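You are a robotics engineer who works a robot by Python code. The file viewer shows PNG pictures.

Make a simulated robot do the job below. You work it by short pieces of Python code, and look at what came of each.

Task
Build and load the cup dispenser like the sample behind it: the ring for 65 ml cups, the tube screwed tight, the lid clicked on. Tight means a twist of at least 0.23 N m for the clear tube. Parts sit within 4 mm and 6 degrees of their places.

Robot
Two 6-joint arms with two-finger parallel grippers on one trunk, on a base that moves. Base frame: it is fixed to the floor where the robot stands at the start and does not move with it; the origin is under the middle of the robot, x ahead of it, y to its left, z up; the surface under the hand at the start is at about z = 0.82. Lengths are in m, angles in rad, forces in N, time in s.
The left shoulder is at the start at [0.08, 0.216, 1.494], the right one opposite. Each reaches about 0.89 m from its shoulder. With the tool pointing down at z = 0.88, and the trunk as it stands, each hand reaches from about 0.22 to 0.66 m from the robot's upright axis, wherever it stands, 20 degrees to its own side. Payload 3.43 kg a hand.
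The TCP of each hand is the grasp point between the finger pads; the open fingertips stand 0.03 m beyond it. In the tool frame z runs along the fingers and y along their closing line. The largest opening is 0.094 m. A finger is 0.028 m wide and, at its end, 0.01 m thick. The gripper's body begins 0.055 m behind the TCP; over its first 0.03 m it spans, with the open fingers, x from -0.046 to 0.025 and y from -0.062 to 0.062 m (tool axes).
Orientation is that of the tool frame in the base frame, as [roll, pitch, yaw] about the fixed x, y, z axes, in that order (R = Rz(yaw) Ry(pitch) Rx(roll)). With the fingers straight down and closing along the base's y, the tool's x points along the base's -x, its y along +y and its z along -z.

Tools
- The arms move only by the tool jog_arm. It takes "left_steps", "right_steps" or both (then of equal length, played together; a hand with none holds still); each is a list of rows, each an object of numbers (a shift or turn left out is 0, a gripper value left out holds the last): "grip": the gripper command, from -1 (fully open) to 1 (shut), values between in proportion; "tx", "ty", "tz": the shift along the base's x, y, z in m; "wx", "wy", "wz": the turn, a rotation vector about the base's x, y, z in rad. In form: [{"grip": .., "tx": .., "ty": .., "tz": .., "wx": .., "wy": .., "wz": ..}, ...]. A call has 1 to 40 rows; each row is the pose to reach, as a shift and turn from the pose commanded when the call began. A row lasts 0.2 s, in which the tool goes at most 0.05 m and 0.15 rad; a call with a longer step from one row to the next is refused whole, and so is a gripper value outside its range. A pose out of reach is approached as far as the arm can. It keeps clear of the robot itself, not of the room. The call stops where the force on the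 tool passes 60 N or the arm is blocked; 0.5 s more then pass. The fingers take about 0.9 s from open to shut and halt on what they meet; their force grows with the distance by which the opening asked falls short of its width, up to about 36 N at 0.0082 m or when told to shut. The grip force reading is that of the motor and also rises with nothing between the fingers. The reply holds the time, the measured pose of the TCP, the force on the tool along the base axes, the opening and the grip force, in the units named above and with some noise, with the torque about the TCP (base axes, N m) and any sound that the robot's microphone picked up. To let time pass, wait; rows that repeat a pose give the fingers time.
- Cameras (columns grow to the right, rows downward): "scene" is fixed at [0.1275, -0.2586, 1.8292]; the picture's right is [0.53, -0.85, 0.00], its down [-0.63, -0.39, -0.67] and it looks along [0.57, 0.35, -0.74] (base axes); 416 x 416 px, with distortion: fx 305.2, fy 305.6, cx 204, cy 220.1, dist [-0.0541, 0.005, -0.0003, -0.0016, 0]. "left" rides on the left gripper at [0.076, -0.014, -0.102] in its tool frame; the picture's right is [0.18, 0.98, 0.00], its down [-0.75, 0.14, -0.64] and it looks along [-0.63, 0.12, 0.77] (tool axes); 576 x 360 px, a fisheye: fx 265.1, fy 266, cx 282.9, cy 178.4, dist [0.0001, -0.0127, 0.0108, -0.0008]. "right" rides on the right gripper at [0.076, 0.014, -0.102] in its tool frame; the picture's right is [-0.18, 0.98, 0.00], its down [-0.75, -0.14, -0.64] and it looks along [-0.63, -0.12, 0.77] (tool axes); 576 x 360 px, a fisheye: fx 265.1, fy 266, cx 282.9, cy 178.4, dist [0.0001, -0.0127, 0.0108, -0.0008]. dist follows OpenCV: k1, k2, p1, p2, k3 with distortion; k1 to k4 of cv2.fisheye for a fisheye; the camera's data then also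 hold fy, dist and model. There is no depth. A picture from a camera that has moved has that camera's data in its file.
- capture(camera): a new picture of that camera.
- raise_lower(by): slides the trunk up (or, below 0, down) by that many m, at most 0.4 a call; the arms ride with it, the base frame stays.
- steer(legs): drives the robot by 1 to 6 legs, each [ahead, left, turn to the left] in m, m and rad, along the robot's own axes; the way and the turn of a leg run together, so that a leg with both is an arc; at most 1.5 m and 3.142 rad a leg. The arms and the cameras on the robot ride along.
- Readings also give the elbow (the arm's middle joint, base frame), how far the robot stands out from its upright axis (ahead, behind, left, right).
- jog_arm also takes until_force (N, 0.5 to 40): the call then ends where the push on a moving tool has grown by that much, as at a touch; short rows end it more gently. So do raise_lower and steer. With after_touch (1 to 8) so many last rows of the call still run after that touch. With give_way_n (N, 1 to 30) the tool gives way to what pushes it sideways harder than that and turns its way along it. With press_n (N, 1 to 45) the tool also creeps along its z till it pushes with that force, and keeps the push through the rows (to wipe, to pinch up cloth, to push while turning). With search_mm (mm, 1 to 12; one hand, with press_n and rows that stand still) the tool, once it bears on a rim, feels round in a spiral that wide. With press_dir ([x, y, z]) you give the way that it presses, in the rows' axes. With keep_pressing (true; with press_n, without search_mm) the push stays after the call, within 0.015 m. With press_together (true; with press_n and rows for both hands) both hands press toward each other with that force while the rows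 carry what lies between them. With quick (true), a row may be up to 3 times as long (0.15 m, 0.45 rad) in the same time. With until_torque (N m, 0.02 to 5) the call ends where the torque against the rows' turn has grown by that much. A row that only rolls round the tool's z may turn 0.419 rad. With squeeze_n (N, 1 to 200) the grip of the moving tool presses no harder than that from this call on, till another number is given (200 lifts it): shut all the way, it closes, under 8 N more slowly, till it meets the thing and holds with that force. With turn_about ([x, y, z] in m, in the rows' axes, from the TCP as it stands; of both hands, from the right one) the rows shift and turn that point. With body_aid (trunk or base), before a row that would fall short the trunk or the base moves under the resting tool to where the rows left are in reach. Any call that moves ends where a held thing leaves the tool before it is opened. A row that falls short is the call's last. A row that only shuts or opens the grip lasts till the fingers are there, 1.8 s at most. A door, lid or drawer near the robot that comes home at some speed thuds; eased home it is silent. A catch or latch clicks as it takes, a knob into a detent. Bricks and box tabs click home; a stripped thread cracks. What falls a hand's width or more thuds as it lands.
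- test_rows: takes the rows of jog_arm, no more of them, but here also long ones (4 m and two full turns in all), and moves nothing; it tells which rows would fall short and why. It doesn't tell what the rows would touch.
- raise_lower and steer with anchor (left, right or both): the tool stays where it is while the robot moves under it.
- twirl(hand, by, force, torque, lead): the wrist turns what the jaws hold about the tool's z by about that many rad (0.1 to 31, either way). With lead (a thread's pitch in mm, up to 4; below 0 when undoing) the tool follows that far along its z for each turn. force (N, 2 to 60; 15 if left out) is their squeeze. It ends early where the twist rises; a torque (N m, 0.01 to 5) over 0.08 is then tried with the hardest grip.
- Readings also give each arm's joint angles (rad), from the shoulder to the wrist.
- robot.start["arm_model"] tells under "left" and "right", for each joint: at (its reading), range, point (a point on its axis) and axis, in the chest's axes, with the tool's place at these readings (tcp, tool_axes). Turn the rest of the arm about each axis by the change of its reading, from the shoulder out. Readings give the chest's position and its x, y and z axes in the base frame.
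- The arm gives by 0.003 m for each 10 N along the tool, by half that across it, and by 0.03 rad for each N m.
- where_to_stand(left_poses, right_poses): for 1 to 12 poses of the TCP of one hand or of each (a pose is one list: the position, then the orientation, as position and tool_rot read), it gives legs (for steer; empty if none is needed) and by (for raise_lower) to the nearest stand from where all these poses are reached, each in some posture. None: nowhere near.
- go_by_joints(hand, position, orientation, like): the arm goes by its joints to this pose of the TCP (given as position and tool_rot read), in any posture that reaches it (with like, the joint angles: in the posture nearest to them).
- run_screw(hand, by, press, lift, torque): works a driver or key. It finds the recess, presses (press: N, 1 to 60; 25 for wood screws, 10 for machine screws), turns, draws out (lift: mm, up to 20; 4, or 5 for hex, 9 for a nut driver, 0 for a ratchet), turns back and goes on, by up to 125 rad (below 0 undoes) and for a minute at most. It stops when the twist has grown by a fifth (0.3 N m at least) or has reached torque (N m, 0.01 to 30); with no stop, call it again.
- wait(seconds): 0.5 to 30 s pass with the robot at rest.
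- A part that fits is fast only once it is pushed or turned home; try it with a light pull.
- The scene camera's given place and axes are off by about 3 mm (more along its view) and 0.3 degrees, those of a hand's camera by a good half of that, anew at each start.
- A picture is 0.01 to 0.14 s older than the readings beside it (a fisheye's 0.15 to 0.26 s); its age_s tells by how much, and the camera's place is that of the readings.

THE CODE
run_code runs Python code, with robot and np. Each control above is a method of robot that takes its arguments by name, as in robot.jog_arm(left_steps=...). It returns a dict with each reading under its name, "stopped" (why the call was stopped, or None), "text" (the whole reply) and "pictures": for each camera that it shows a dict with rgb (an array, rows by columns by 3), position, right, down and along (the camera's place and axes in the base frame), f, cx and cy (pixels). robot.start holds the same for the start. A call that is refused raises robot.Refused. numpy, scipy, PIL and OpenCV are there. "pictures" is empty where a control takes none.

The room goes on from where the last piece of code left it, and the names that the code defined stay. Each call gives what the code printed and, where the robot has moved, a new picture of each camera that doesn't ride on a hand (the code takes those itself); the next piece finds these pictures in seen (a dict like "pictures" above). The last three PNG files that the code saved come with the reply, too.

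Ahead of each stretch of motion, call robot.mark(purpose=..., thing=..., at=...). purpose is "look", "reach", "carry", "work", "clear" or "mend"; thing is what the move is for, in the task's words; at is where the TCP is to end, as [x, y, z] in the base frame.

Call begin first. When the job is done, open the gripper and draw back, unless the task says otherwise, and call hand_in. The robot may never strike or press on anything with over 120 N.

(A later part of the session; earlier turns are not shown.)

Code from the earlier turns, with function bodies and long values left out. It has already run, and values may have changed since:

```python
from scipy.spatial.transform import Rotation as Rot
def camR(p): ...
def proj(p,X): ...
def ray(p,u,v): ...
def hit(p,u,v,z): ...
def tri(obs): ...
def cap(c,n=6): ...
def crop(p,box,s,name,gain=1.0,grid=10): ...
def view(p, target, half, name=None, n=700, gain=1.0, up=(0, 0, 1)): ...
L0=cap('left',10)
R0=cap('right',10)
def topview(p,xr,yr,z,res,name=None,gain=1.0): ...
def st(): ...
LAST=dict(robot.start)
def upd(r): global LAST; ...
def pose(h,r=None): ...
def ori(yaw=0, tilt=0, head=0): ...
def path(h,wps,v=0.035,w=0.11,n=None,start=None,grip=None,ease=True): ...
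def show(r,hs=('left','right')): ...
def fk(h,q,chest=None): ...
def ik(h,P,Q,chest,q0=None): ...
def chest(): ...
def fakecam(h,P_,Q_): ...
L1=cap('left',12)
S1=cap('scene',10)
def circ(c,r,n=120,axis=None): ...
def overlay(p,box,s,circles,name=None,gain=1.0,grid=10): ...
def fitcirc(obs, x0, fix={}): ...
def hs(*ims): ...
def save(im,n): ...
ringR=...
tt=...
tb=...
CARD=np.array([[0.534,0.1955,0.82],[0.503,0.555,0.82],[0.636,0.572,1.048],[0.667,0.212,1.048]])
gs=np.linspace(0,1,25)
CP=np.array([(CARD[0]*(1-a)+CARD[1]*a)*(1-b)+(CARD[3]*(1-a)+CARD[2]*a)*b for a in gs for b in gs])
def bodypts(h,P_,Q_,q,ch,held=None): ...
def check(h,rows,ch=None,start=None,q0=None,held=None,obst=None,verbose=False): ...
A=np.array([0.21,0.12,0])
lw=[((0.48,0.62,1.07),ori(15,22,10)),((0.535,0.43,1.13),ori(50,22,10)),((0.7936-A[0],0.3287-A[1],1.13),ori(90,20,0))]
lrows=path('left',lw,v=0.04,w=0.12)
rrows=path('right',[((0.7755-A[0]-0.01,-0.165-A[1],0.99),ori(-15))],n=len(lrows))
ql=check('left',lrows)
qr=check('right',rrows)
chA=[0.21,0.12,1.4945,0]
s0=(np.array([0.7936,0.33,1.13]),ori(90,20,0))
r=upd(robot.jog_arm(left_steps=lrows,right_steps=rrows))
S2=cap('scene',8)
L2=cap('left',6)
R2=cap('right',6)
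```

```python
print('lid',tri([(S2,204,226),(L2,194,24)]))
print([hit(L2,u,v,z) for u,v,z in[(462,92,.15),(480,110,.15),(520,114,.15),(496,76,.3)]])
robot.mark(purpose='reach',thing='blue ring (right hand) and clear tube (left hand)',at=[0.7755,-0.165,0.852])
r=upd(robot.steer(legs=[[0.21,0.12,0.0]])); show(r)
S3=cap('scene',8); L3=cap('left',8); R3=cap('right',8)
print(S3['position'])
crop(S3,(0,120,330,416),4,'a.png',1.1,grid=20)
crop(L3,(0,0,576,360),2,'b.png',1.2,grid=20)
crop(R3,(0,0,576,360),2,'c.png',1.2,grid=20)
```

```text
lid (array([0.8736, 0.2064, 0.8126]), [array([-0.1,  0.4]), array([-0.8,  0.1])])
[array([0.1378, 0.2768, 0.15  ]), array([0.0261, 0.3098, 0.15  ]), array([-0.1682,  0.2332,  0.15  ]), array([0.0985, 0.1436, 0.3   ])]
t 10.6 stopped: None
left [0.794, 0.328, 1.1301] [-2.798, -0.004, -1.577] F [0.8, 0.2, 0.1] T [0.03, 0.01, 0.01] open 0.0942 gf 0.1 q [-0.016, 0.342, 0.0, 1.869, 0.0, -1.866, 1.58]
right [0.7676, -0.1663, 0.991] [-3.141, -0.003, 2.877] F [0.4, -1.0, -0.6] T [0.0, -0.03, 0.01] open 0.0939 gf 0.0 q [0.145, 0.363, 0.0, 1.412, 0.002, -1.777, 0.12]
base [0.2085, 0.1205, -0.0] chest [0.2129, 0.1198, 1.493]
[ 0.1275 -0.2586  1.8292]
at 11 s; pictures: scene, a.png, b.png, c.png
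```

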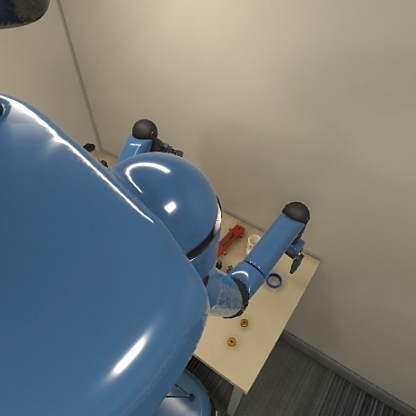

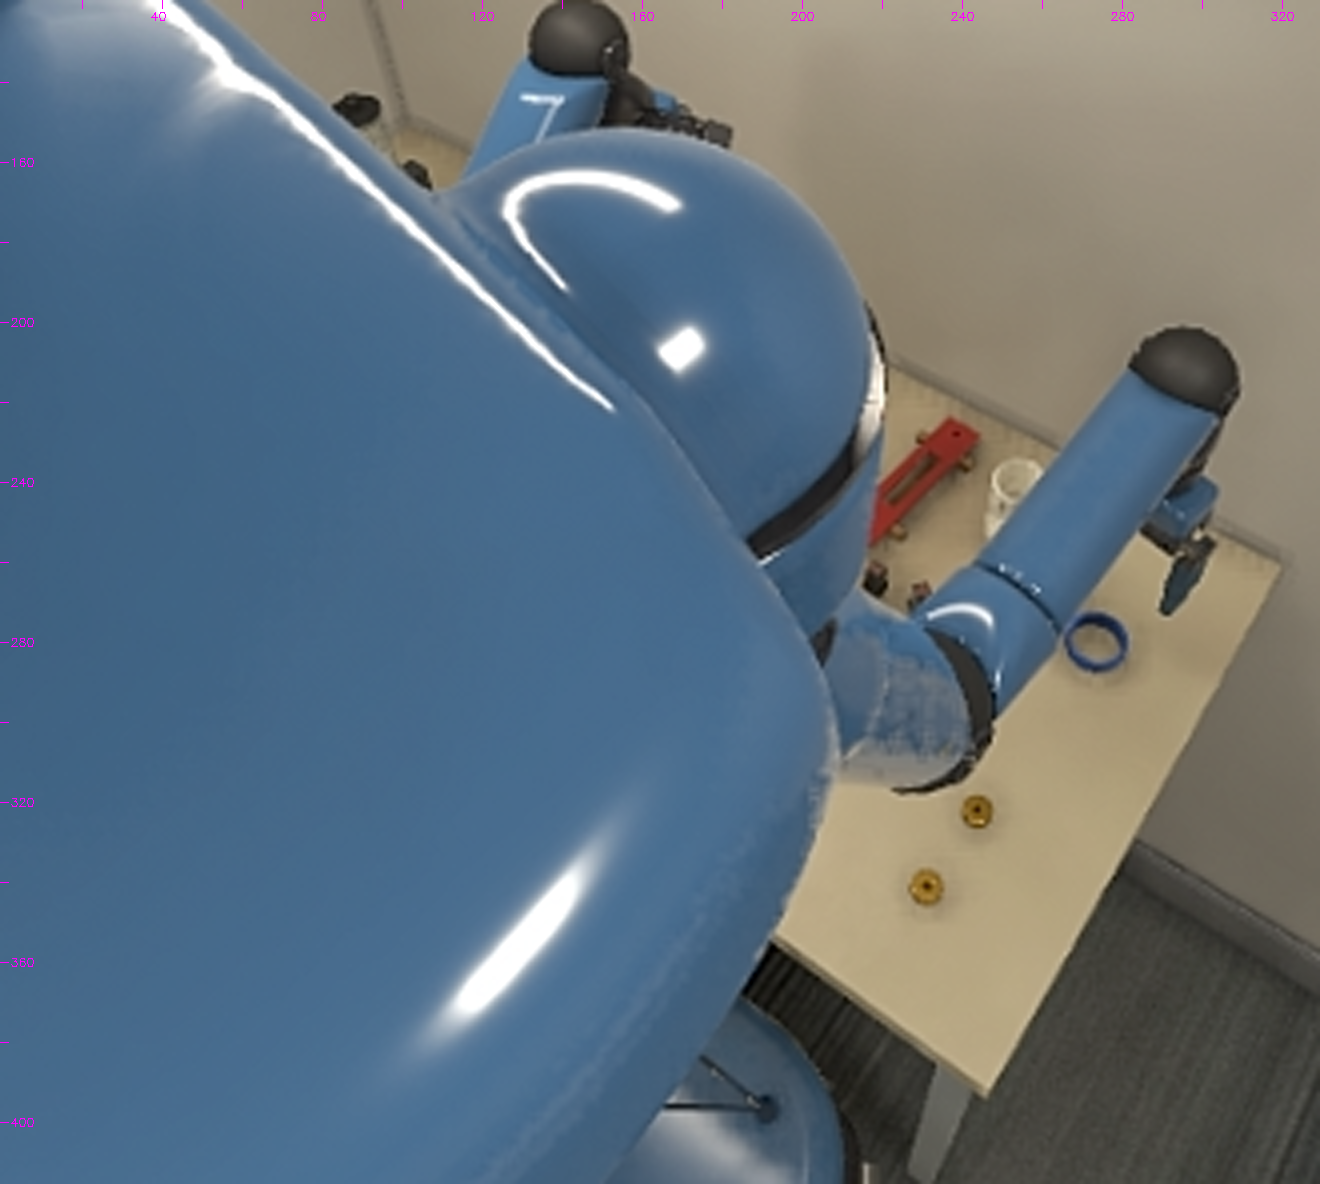

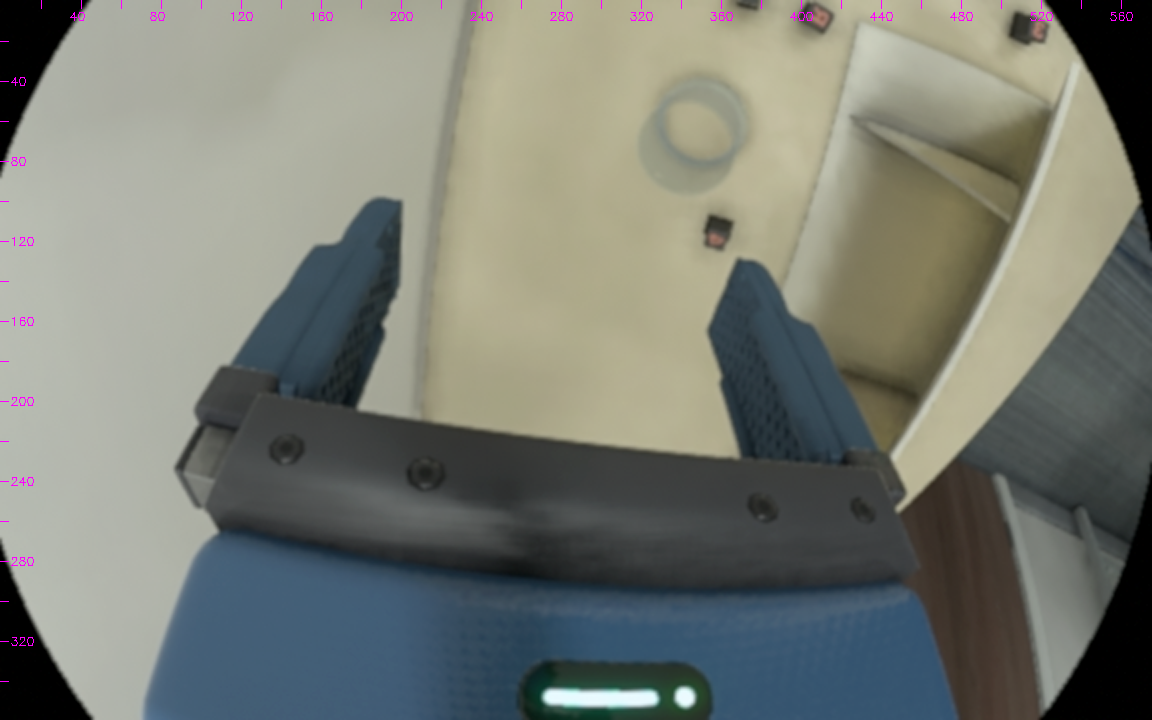

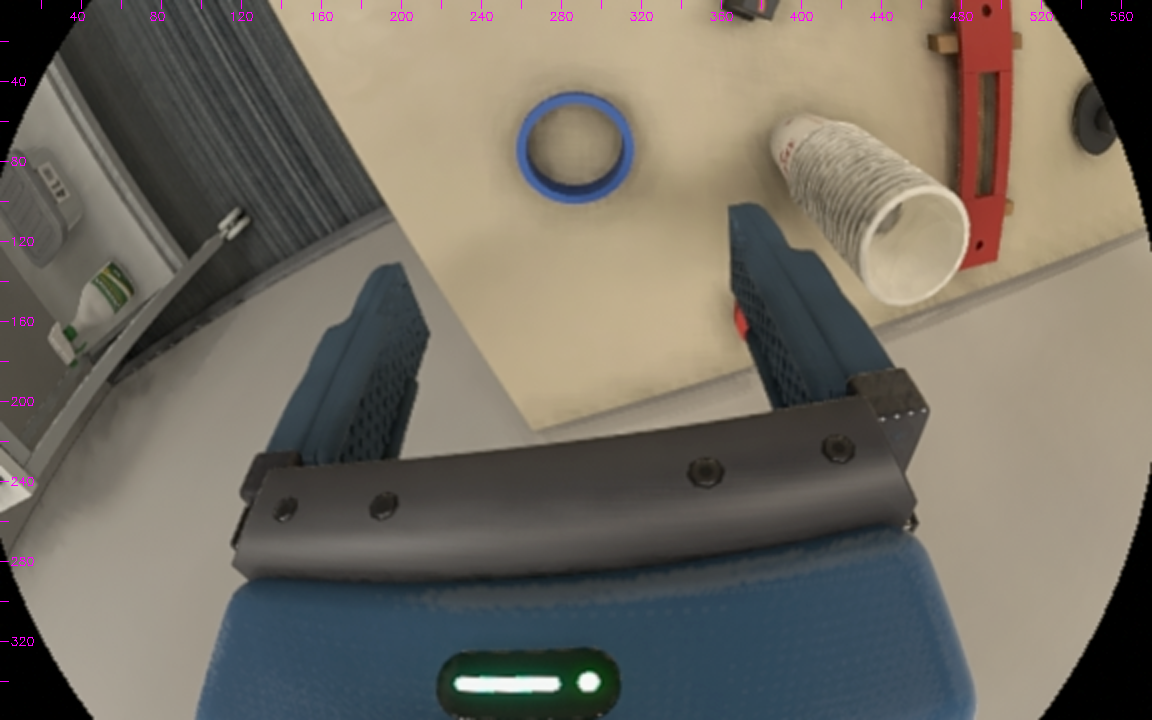

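```python
from scipy.ndimage import map_coordinates, gaussian_filter1d
def edges(p,c,r,chan,sign,arc=(0,360),rng=2.5,n=48,thr=0):
    # chan: function rgb->scalar; sign: +1 if scalar grows outward
    G=chan(p['rgb'].astype(float)); out=[]
    for a in np.radians(np.linspace(arc[0],arc[1],n,endpoint=False)):
        e=np.array([np.cos(a),np.sin(a),0]); t=np.array([-np.sin(a),np.cos(a),0])
        u=proj(p,[np.array(c)+r*e,np.array(c)+r*e+1e-4*t,np.array(c)+(r+1e-4)*e])
        tt=u[1]-u[0]; tt/=np.linalg.norm(tt); nn=np.array([tt[1],-tt[0]]); nn*=np.sign(nn@(u[2]-u[0]))
        s=np.arange(-rng-1,rng+1.01,0.1); prof=0
        for o in(-.7,0,.7):
            q=u[0]+s[:,None]*nn+o*tt; prof=prof+map_coordinates(G,[q[:,1],q[:,0]],order=3,mode='nearest')/3
        g=sign*gaussian_filter1d(prof,4,order=1)*10; g[:10]=-1e9; g[-10:]=-1e9; i=g.argmax()
        if 10<i<len(s)-11 and g[i]>thr: out.append(u[0]+s[i]*nn)
    return np.array(out)
blue=lambda a:a[...,2]-a[...,0]
gray=lambda a:a.mean(-1)
c0=hit(R3,287.5,73,0.832); print(c0)
eo=edges(R3,c0,0.030,blue,-1)
for z in (.83,.832,.835): print(fitcirc([(R3,eo)],(*c0[:2],z,0.03),fix={2:z}))
rg,e=fitcirc([(R3,eo),(R0,ringR)],(*c0,0.03)); print(rg,e)
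save(overlay(R3,(250,38,326,110),12,[(rg[:3],rg[3])],None,1.2),'a.png')
save(overlay(L3,(310,28,386,104),12,[(tt[:3],tt[3]),(tb[:3],tb[3])],None,1.0),'b.png')
save(hs(crop(R3,(375,45,495,160),6,None,1.0),crop(R2,(468,155,545,245),8,None,1.0)),'c.png')
```

```text
[ 0.7717 -0.1626  0.832 ]
(array([ 0.7737, -0.1639,  0.83  ,  0.03  ]), np.float64(0.16966635283082104))
(array([ 0.7731, -0.1637,  0.832 ,  0.0298]), np.float64(0.1696663528308679))
(array([ 0.7723, -0.1633,  0.835 ,  0.0295]), np.float64(0.16966635283095377))
[ 0.7724 -0.1633  0.8347  0.0295] 0.18478807003132486
at 11 s; pictures: a.png, b.png, c.png
```

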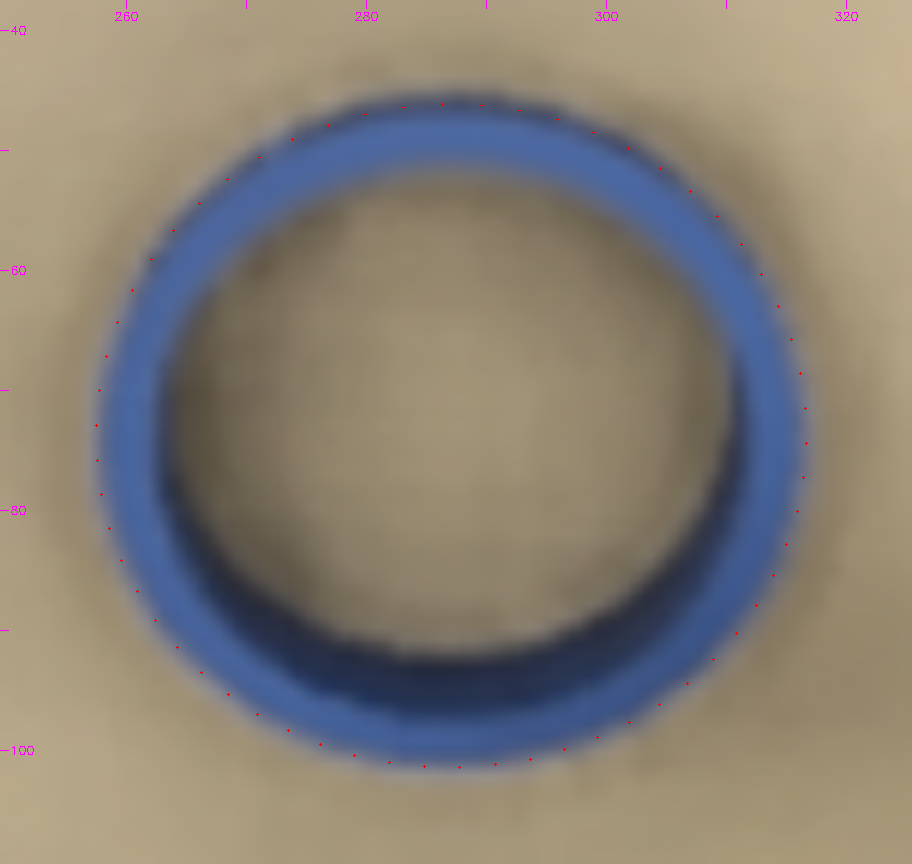

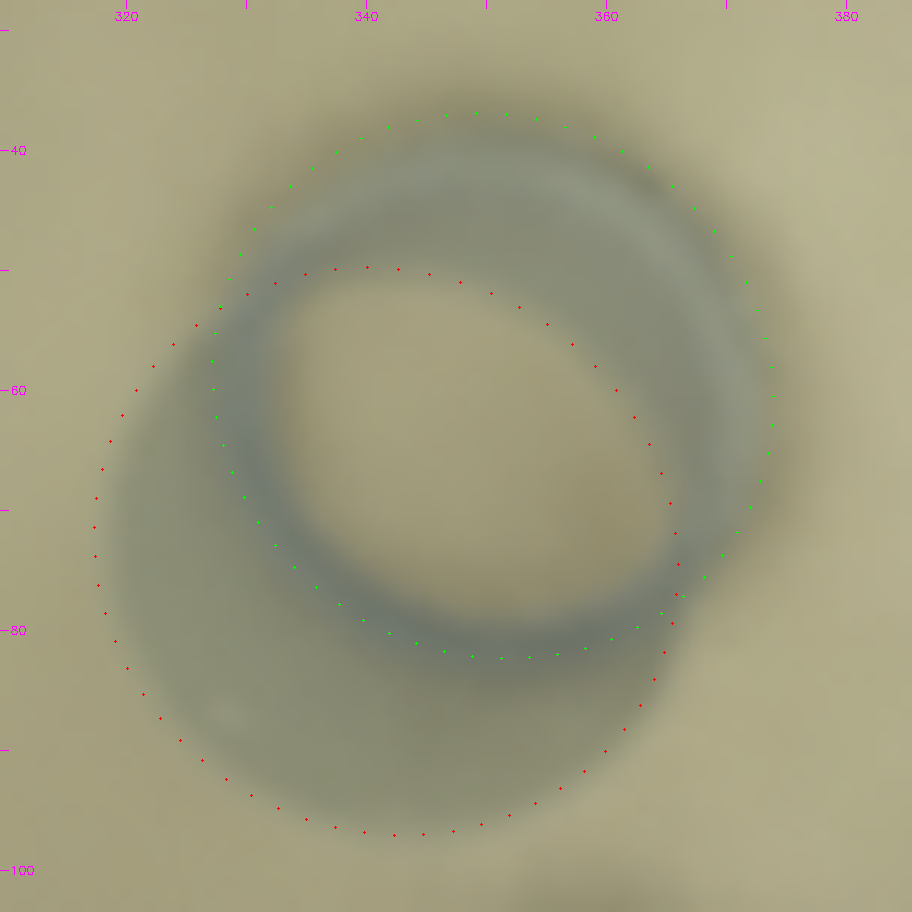

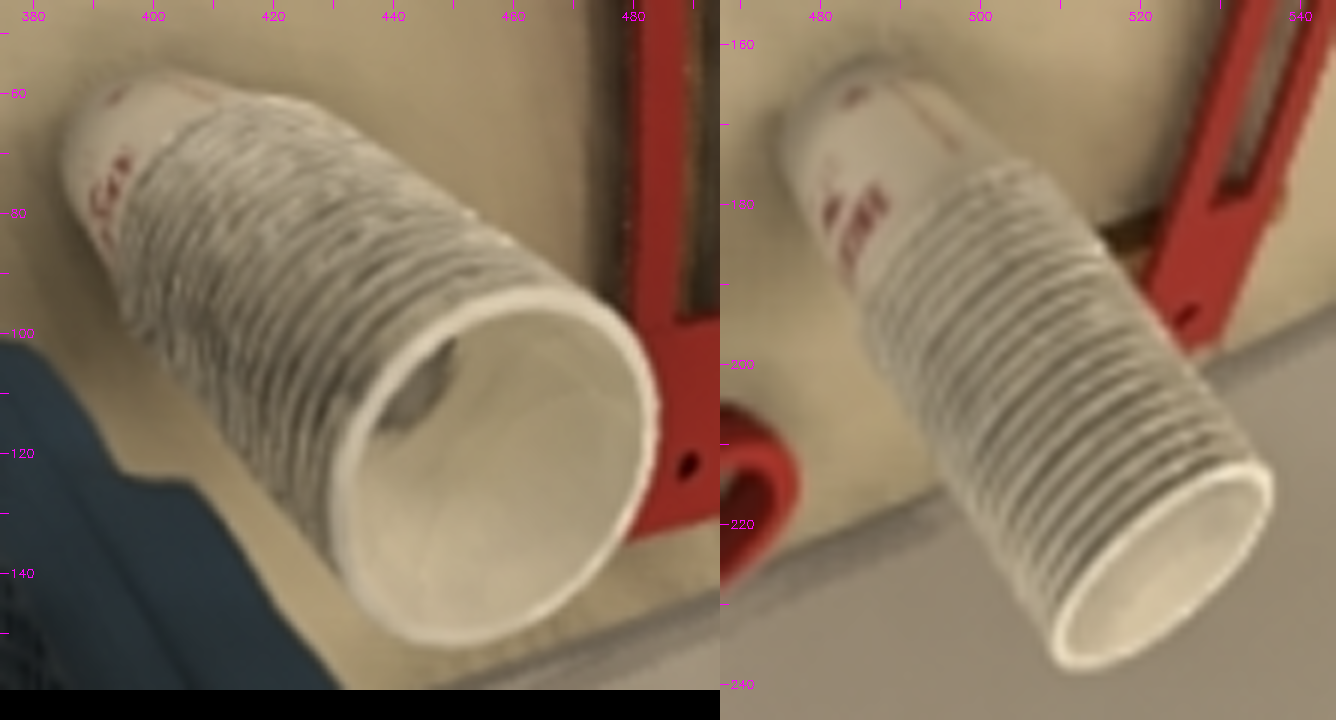

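```python
save(hs(view(L0,(0.5185,0.0966,0.828),0.045,n=600,gain=1.5),view(L0,(0.7724,-0.1633,0.828),0.045,n=600,gain=1.5)),'a.png')
save(hs(view(R0,(0.7724,-0.1633,0.828),0.045,n=600,gain=1.5),view(R2,(0.92,-0.09,0.828),0.045,n=600,gain=1.5)),'b.png')
save(hs(view(R3,(0.872,0.2,0.83),0.045,n=600,gain=2),view(L2,(0.872,0.2,0.83),0.045,n=600,gain=2)),'c.png')
tt2,e=fitcirc([(L3,[(318.5,74),(320,63),(325,56.5),(322,85),(330,93),(342,96.7),(354,95),(363,87),(366.5,79)]),(R0,[(490.5,205),(493,197),(500,190),(508,186.5),(513,192),(510,200),(502,207.5),(494,210)])],tt); print(tt2,e)
```

```text
[0.7925 0.3283 0.9245 0.0286] 0.3050233128077132
at 11 s; pictures: a.png, b.png, c.png
```

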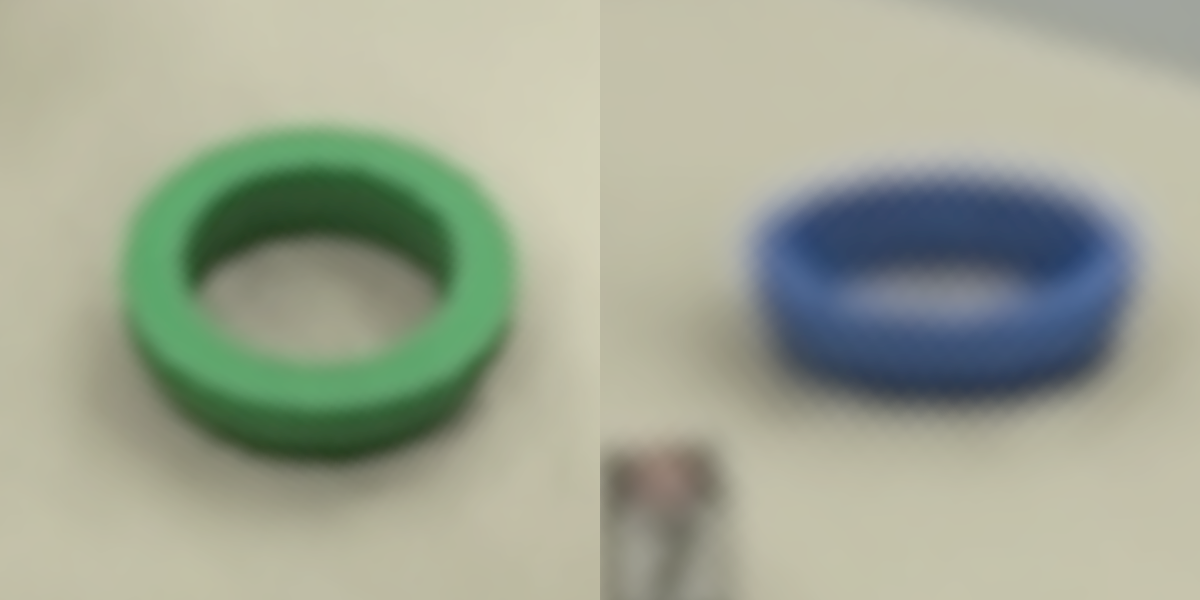

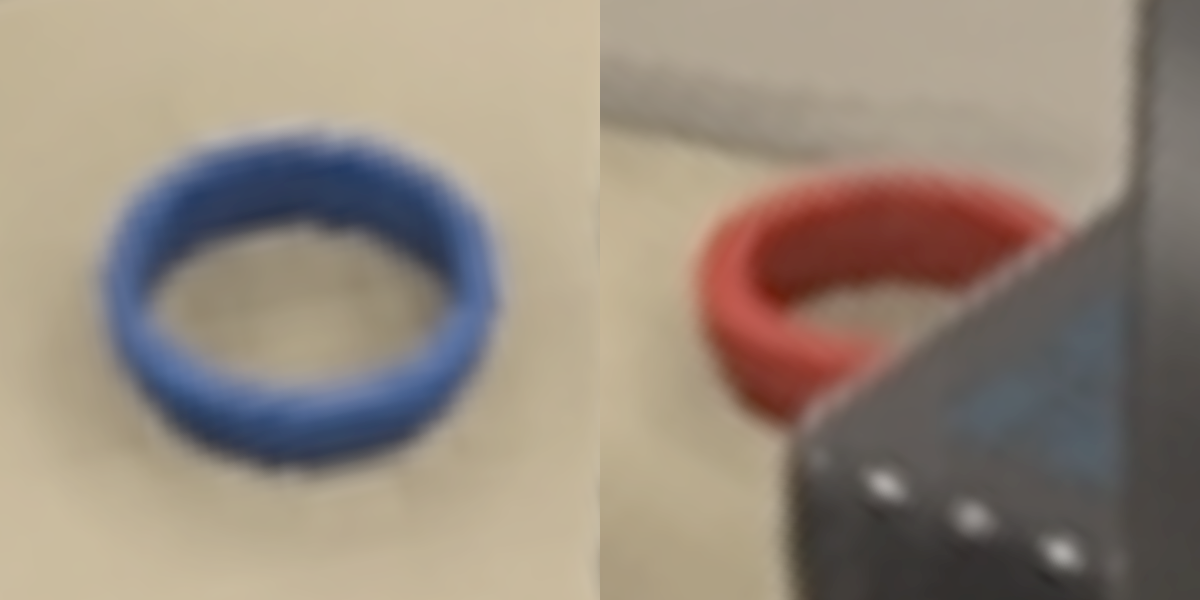

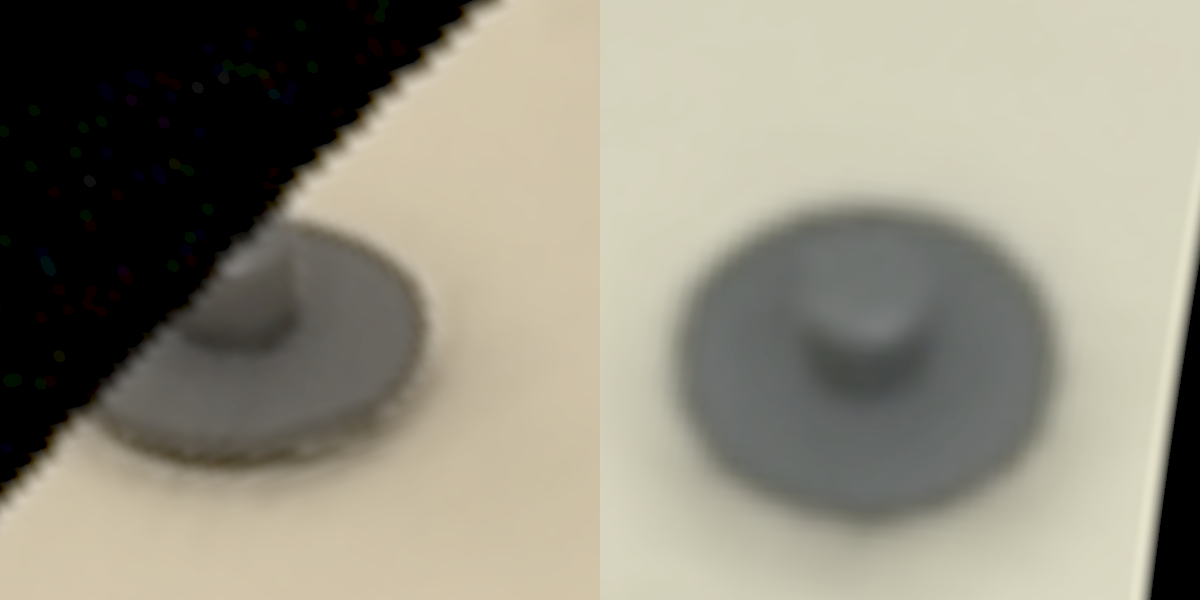

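```python
lw=[((0.7925,0.3283,1.0),ori(90)),((0.7925,0.3283,0.912),ori(90))]
lrows=path('left',lw,v=0.028,w=0.09,grip=(-1,-0.72))
rrows=path('right',[((0.7724,-0.1633,0.92),ori(-15)),((0.7724,-0.1633,0.8585),ori(-15))],n=len(lrows),grip=(-1,-0.68))
check('left',lrows); check('right',rrows)
robot.mark(purpose='reach',thing='blue ring (right hand) and clear tube (left hand)',at=[0.7724,-0.1633,0.8585])
r=upd(robot.jog_arm(left_steps=lrows,right_steps=rrows)); show(r)
L4=cap('left',8); R4=cap('right',8)
overlay(L4,(100,20,480,260),3,[(tt2[:3],tt2[3]),((*tt2[:2],0.82),0.035)],'a.png',1.1,grid=20)
overlay(R4,(150,60,420,240),4,[(rg[:3],rg[3])],'b.png',1.2,grid=20)
```

```text
left rows 11 ik err 0.0 min q6 -1.86 clear (np.float64(0.051), 'fore', 10) end q [-0.014   0.4358  0.      1.0516  0.0001 -1.4875  1.5848]
right rows 11 ik err 0.0 min q6 -1.77 clear (np.float64(0.319), 'fore', 9) end q [ 0.1395  0.4373  0.      0.8743 -0.     -1.3117  0.1224]
t 13.3 stopped: stopped in row 11 (left hand): the force on the tool passed its limit at 62 N (the readings are from after the stop); the commanded pose is now the measured one
left [0.8082, 0.3281, 0.9439] [-3.025, 0.018, -1.552] F [-0.4, -0.3, -1.1] T [0.0, 0.01, 0.01] open 0.0942 gf 0.1 q [-0.019, 0.384, 0.0, 1.237, -0.023, -1.501, 1.609]
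right [0.773, -0.1635, 0.8602] [-3.141, -0.003, 2.875] F [0.4, -0.8, 0.6] T [-0.03, 0.0, -0.03] open 0.0789 gf 0.0 q [0.136, 0.429, 0.0, 0.906, 0.002, -1.332, 0.131]
base [0.209, 0.1203, -0.002] chest [0.2171, 0.1194, 1.4934]
["left joints allow a turn about the tool's z of: [4.538, -1.396]", "right joints allow a turn about the tool's z of: [2.793, -3.142]", 'stops so far: 1, the hardest at 62 N', 'stopped in row 11 (left hand): the force on the tool passed its limit at 62 N (the readings are from after the stop); the commanded pose is now the measured one']
at 14 s; hardest force stop 62 N; pictures: scene, a.png, b.png
```

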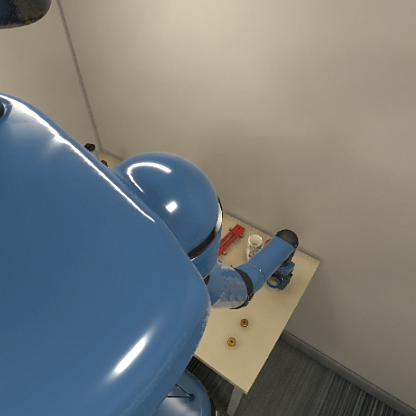

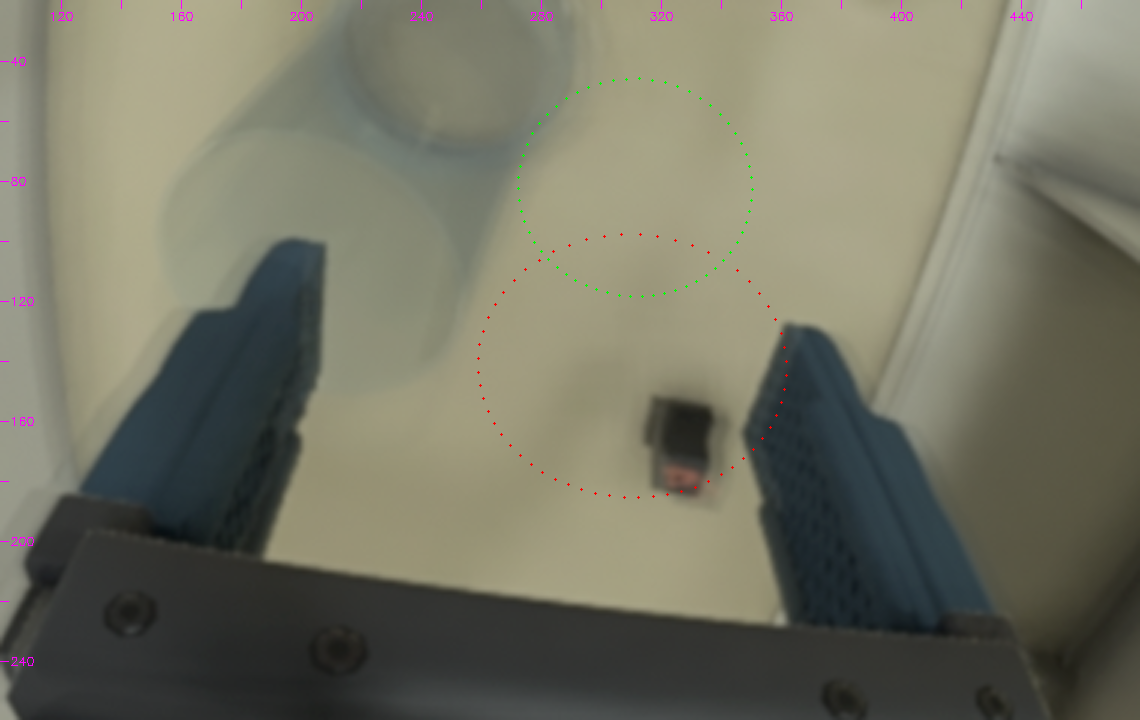

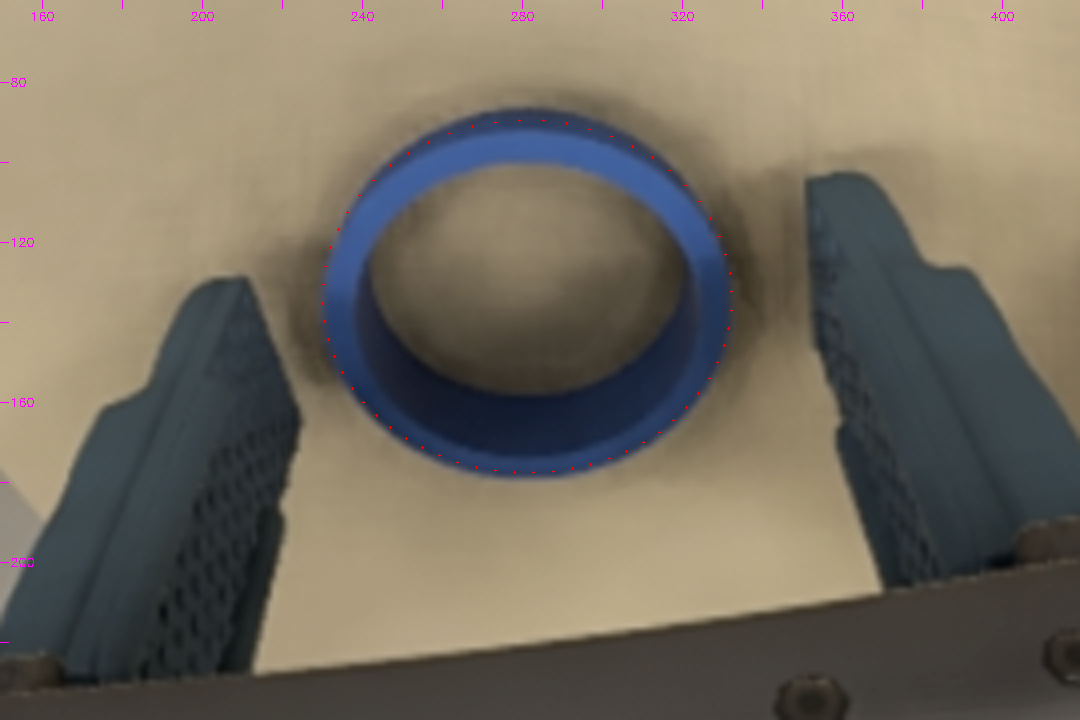

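```python
L4=cap('left',8); R4=cap('right',8); S4=cap('scene',4)
print(L4['position'],L4['along'])
overlay(L4,(0,0,576,360),2,[(tt2[:3],tt2[3]),((*tt2[:2],0.82),0.035)],'a.png',1.1,grid=20)
crop(L4,(130,0,330,170),6,'b.png',1.0,grid=10)
crop(R4,(0,0,576,360),2,'c.png',1.1,grid=20)
for i,rw in enumerate(lrows): print(i,np.round(list(rw.values()),3))
print(r['text'])
```

```text
[0.8125 0.2513 1.0484] [-0.0575  0.6394 -0.7668]
0 [-0.     0.    -0.006  0.     0.015  0.    -0.958]
1 [-0.     0.    -0.023  0.001  0.06   0.001 -0.915]
2 [-0.001  0.    -0.047  0.002  0.124  0.002 -0.873]
3 [-0.001  0.    -0.072  0.003  0.19   0.003 -0.83 ]
4 [-0.001  0.    -0.097  0.004  0.255  0.004 -0.788]
5 [-0.001  0.    -0.121  0.005  0.321  0.005 -0.745]
6 [-0.002  0.    -0.146  0.005  0.344  0.005 -0.72 ]
7 [-0.002  0.    -0.171  0.005  0.344  0.005 -0.72 ]
8 [-0.002  0.    -0.196  0.005  0.344  0.005 -0.72 ]
9 [-0.002  0.    -0.212  0.005  0.344  0.005 -0.72 ]
10 [-0.002  0.    -0.218  0.005  0.344  0.005 -0.72 ]
clock: 13.3
left_position: [0.8082, 0.3281, 0.9439]
left_tool_rot: [-3.025, 0.018, -1.552]
left_contact_force: [-0.4, -0.3, -1.1]
left_torque: [0.0, 0.01, 0.01]
left_opening: 0.0942
left_grasp_force: 0.1
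left_joint angles: [-0.019, 0.384, 0.0, 1.237, -0.023, -1.501, 1.609]
left_elbow: [0.4611, 0.3316, 1.1715]
right_position: [0.773, -0.1635, 0.8602]
right_tool_rot: [-3.141, -0.003, 2.875]
right_contact_force: [0.4, -0.8, 0.6]
right_torque: [-0.03, 0.0, -0.03]
right_opening: 0.0789
right_grasp_force: 0.0
right_joint angles: [0.136, 0.429, 0.0, 0.906, 0.002, -1.332, 0.131]
right_elbow: [0.4722, -0.1231, 1.1766]
left joints allow a turn about the tool's z of: [4.538, -1.396]
right joints allow a turn about the tool's z of: [2.793, -3.142]
trunk travel left (down, up): [-0.827, 0.013]
robot x, y, heading: [0.209, 0.1203, -0.002]
stands out: [0.66, 0.397, 0.38, 0.379]
chest position: [0.2171, 0.1194, 1.4934]
chest axes: [[1.0, -0.0011, -0.0043], [0.0011, 1.0, -0.0004], [0.0043, 0.0004, 1.0]]
stops so far: 1, the hardest at 62 N
stopped in row 11 (left hand): the force on the tool passed its limit at 62 N (the readings are from after the stop); the commanded pose is now the measured one
at 14 s; pictures: a.png, b.png, c.png
```

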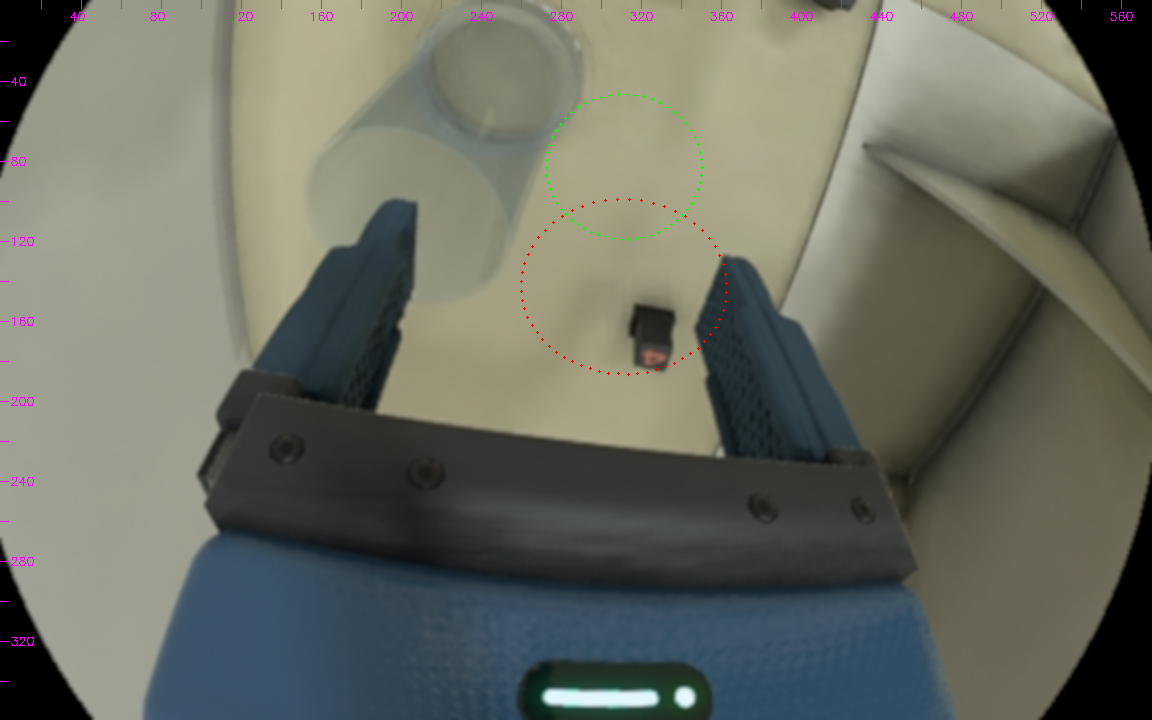

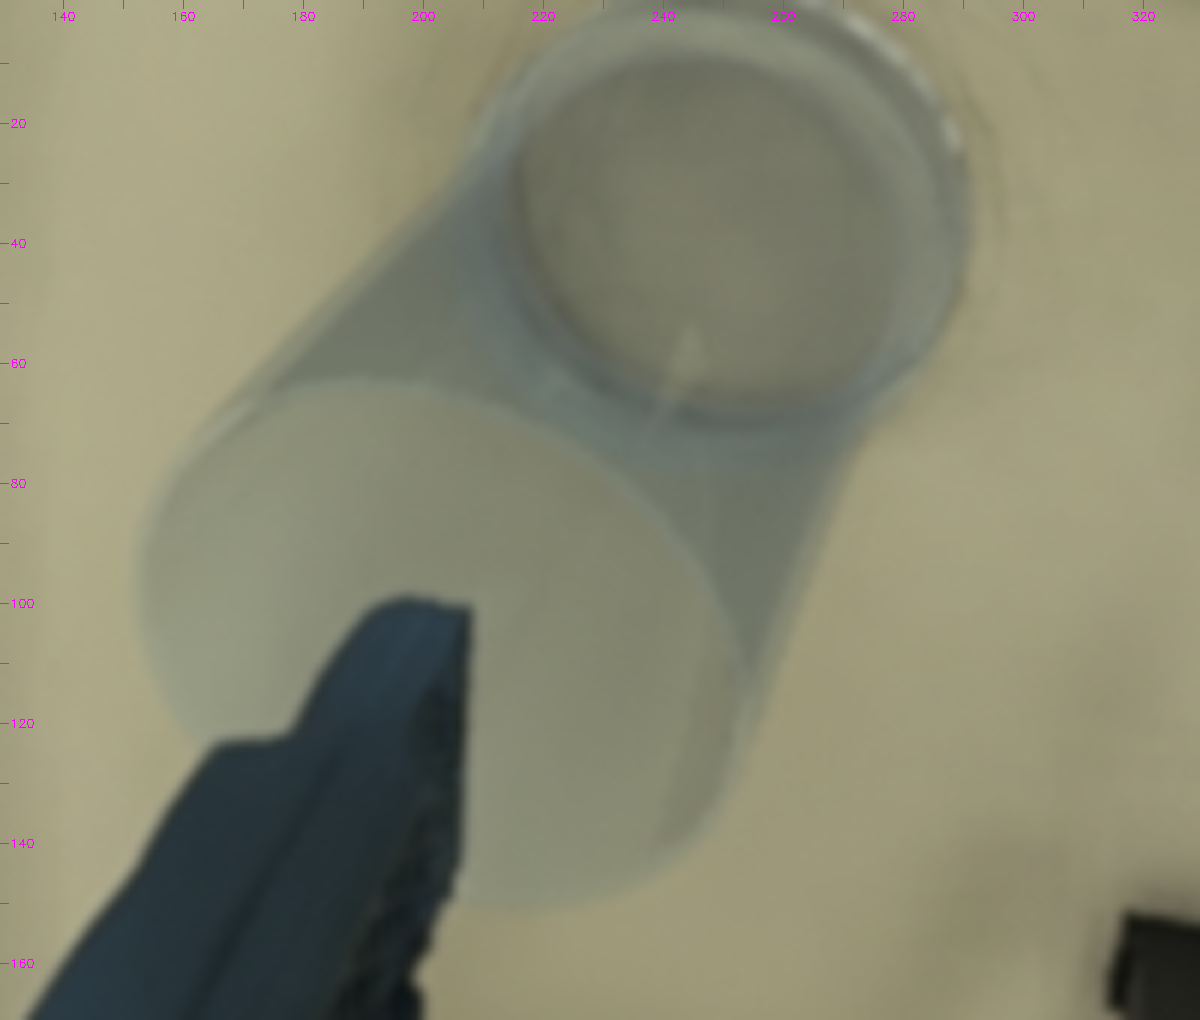

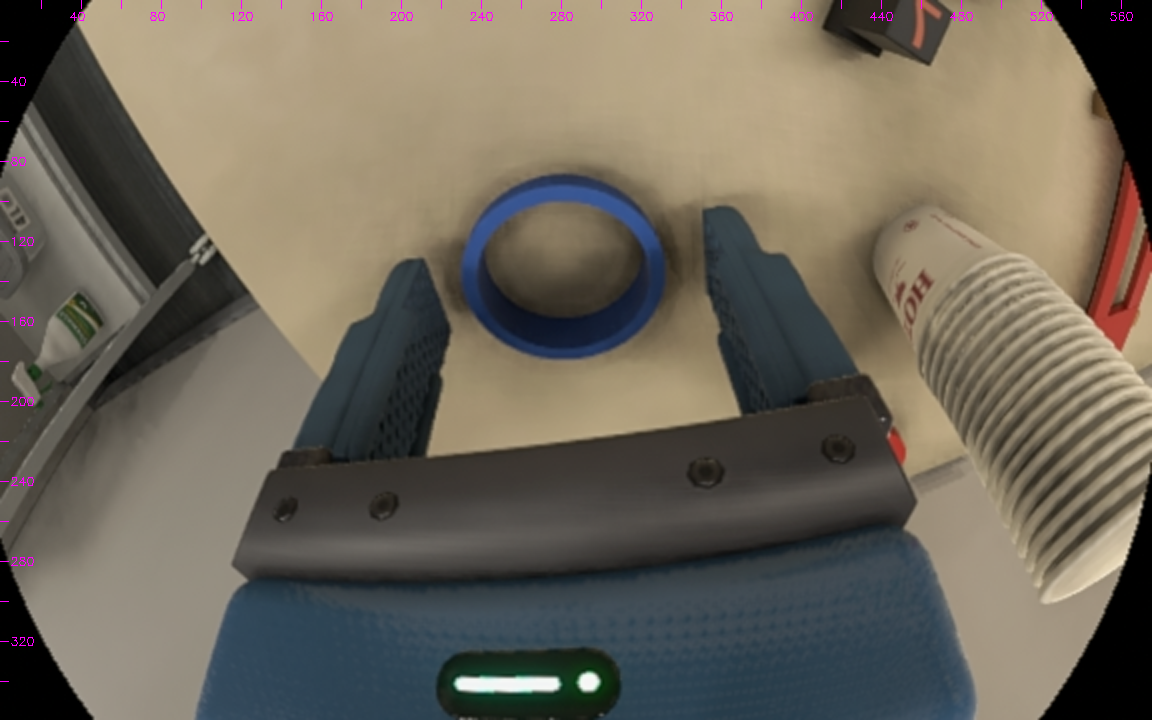

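```python
r=upd(robot.wait(seconds=0.5)); show(r)
L4=cap('left',8)
top=[(152.3,95),(156,80),(167,68),(190,62.5),(212,67),(235,82),(250,102),(253.5,120),(247,138),(232,148.5),(214,151),(160,119)]
for z in (.9245,): print('top',fitcirc([(L4,top)],(0.85,0.3,z,0.0286),fix={2:z}))
t4,e=fitcirc([(L4,top)],(0.85,0.3,.9245,0.0286),fix={3:0.0286}); print(t4,e)
bot=[(207,27),(216,10),(230,1),(268,1),(283,12),(290.5,28),(290,47),(283,61)]
b4,e=fitcirc([(L4,bot)],(0.85,0.3,.82,0.035),fix={2:0.822}); print(b4,e)
print('block',hit(L3,359,112,.825),hit(L4,327,160,.825))
print('card strut',hit(L3,426,58,.825),hit(L4,432,72,.825))
p,Q=pose('left'); print('tips',[p+Q.apply([x,y,0.03]) for x in(-.014,.014) for y in (-.041,-.051,.041)])
overlay(L4,(130,0,330,170),6,[(t4[:3],t4[3]),(b4[:3],b4[3])],'b.png',1.0,grid=10)
save(hs(topview(L3,(.6,.95),(.15,.55),.82,.0006),topview(L4,(.6,.95),(.15,.55),.82,.0006)),'a.png')
```

```text
t 14.6 stopped: None
left [0.8042, 0.3281, 0.9468] [-3.046, 0.013, -1.553] F [0.5, 0.4, 0.1] T [0.0, -0.01, -0.06] open 0.0854 gf 0.1 q [-0.017, 0.403, 0.0, 1.211, -0.016, -1.52, 1.604]
right [0.7707, -0.162, 0.8636] [-3.14, 0.001, 2.876] F [0.1, -0.2, -0.4] T [0.02, 0.0, -0.03] open 0.0789 gf 0.2 q [0.134, 0.429, 0.0, 0.901, 0.0, -1.328, 0.131]
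base [0.2083, 0.1204, -0.0] chest [0.2113, 0.1192, 1.4943]
['stops so far: 1, the hardest at 62 N']
top (array([0.8562, 0.3231, 0.9245, 0.0294]), np.float64(2.546242592275))
[0.8551 0.3212 0.9277 0.0286] 2.546366735669186
[0.8544 0.2999 0.822  0.0373] 0.49443802133235115
block [0.7561 0.4041 0.825 ] [0.7549 0.4032 0.825 ]
card strut [0.6872 0.2832 0.825 ] [0.6899 0.2819 0.825 ]
tips [array([0.8476, 0.3432, 0.921 ]), array([0.8576, 0.3434, 0.922 ]), array([0.766 , 0.3419, 0.9132]), array([0.8481, 0.3152, 0.9207]), array([0.8581, 0.3154, 0.9216]), array([0.7665, 0.3139, 0.9128])]
at 15 s; pictures: scene, b.png, a.png
```

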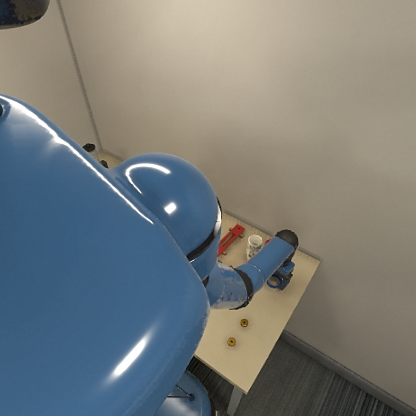

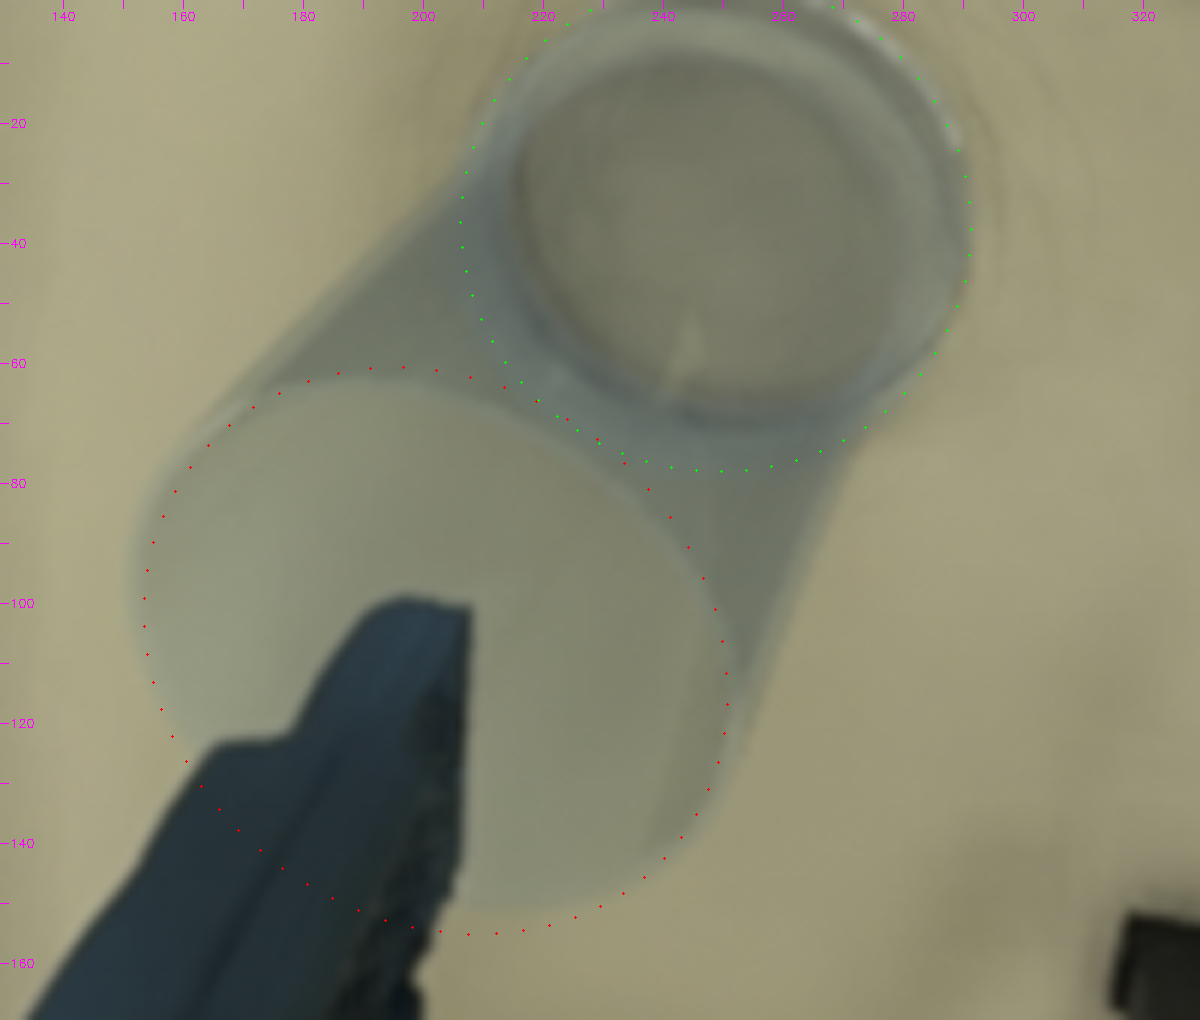

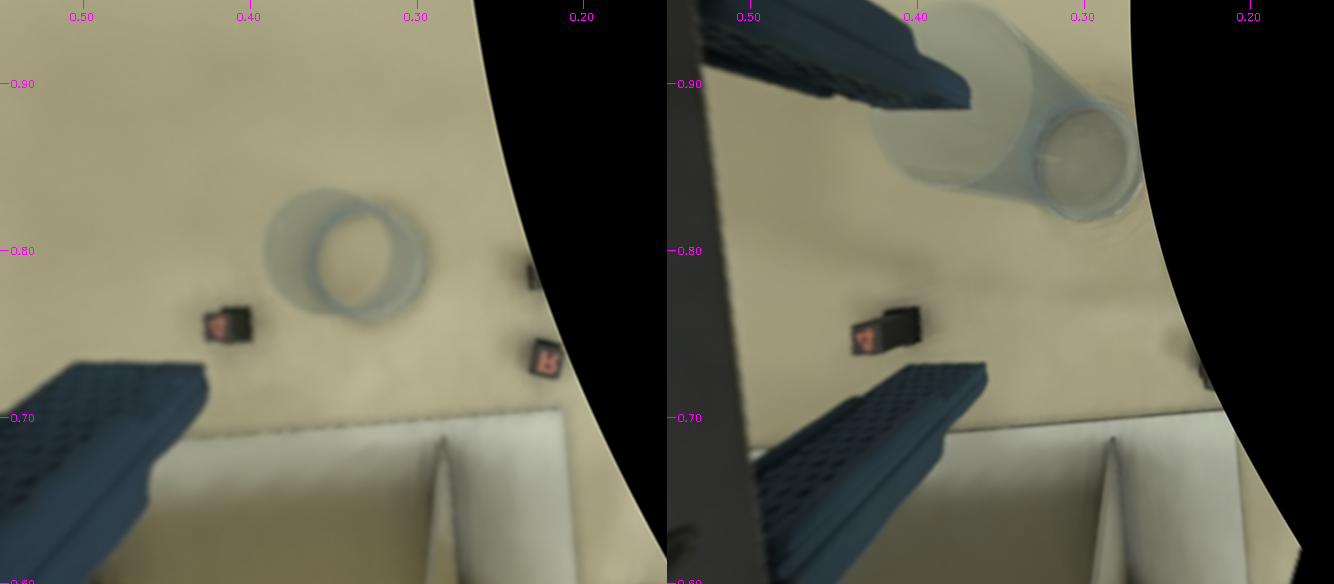

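```python
p,Q=pose('left')
print(ik('left',np.array([0.853,0.297,0.92]),ori(90),chest(),LAST['left_joint angles']))
r1=path('left',[(p+[0,-0.026,-0.0005],None)],n=7)
s1=(p+[0,-0.026,-0.0005],Q)
r2=path('left',[(s1[0]+[0,0,0.026],None),((0.851,0.298,0.978),ori(90))],start=s1,n=9)
for rw in r2:
    rw['ty']+=-0.026; rw['tz']+=-0.0005
for rw in r2[3:]: rw['grip']=-1.0
rows=r1+[dict(r1[-1])]+r2
check('left',rows)
robot.mark(purpose='mend',thing='clear tube',at=[0.851,0.298,0.978])
r=upd(robot.jog_arm(left_steps=rows)); show(r)
import time
def cap2(c,n=6):
    robot.capture(camera=c); robot.capture(camera=c); return cap(c,n)
L5=cap2('left',8); R5=cap2('right',8)
overlay(L5,(150,10,420,220),4,[((0.853,0.297,0.9245),0.0286),((0.853,0.297,0.82),0.036)],'a.png',1.0,grid=10)
eo5=edges(R5,rg[:3],0.0295,blue,-1,arc=(-100,70),rng=3)
rg5,e=fitcirc([(R5,eo5),(R3,eo)],rg); print(rg5,e)
overlay(R5,(200,70,370,200),6,[(rg5[:3],rg5[3])],'b.png',1.2,grid=10)
```

```text
(array([-0.067 ,  0.7254,  0.    ,  0.5669,  0.0001, -1.2923,  1.6378]), np.float64(1.1246227720644529e-13))
left rows 17 ik err 0.0 min q6 -1.62 clear (np.float64(0.069), 'fore', 7) end q [-0.0655  0.6327  0.      0.925   0.0001 -1.5578  1.6363]
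t 19.0 stopped: None
left [0.8495, 0.2995, 0.9792] [3.139, 0.001, -1.578] F [0.8, -0.7, 0.8] T [-0.04, -0.01, -0.02] open 0.094 gf 0.2 q [-0.063, 0.635, 0.0, 0.925, 0.0, -1.562, 1.627]
right [0.7709, -0.1619, 0.8634] [-3.14, 0.001, 2.876] F [-0.2, 0.5, 0.6] T [0.04, 0.0, -0.02] open 0.0789 gf 0.0 q [0.134, 0.429, 0.0, 0.901, 0.0, -1.328, 0.131]
base [0.2084, 0.1204, -0.0] chest [0.2116, 0.1192, 1.4943]
["left joints allow a turn about the tool's z of: [4.538, -1.222]", 'stops so far: 1, the hardest at 62 N']
[ 0.7719 -0.1641  0.8349  0.0294] 0.5447618576394718
at 19 s; pictures: scene, a.png, b.png
```

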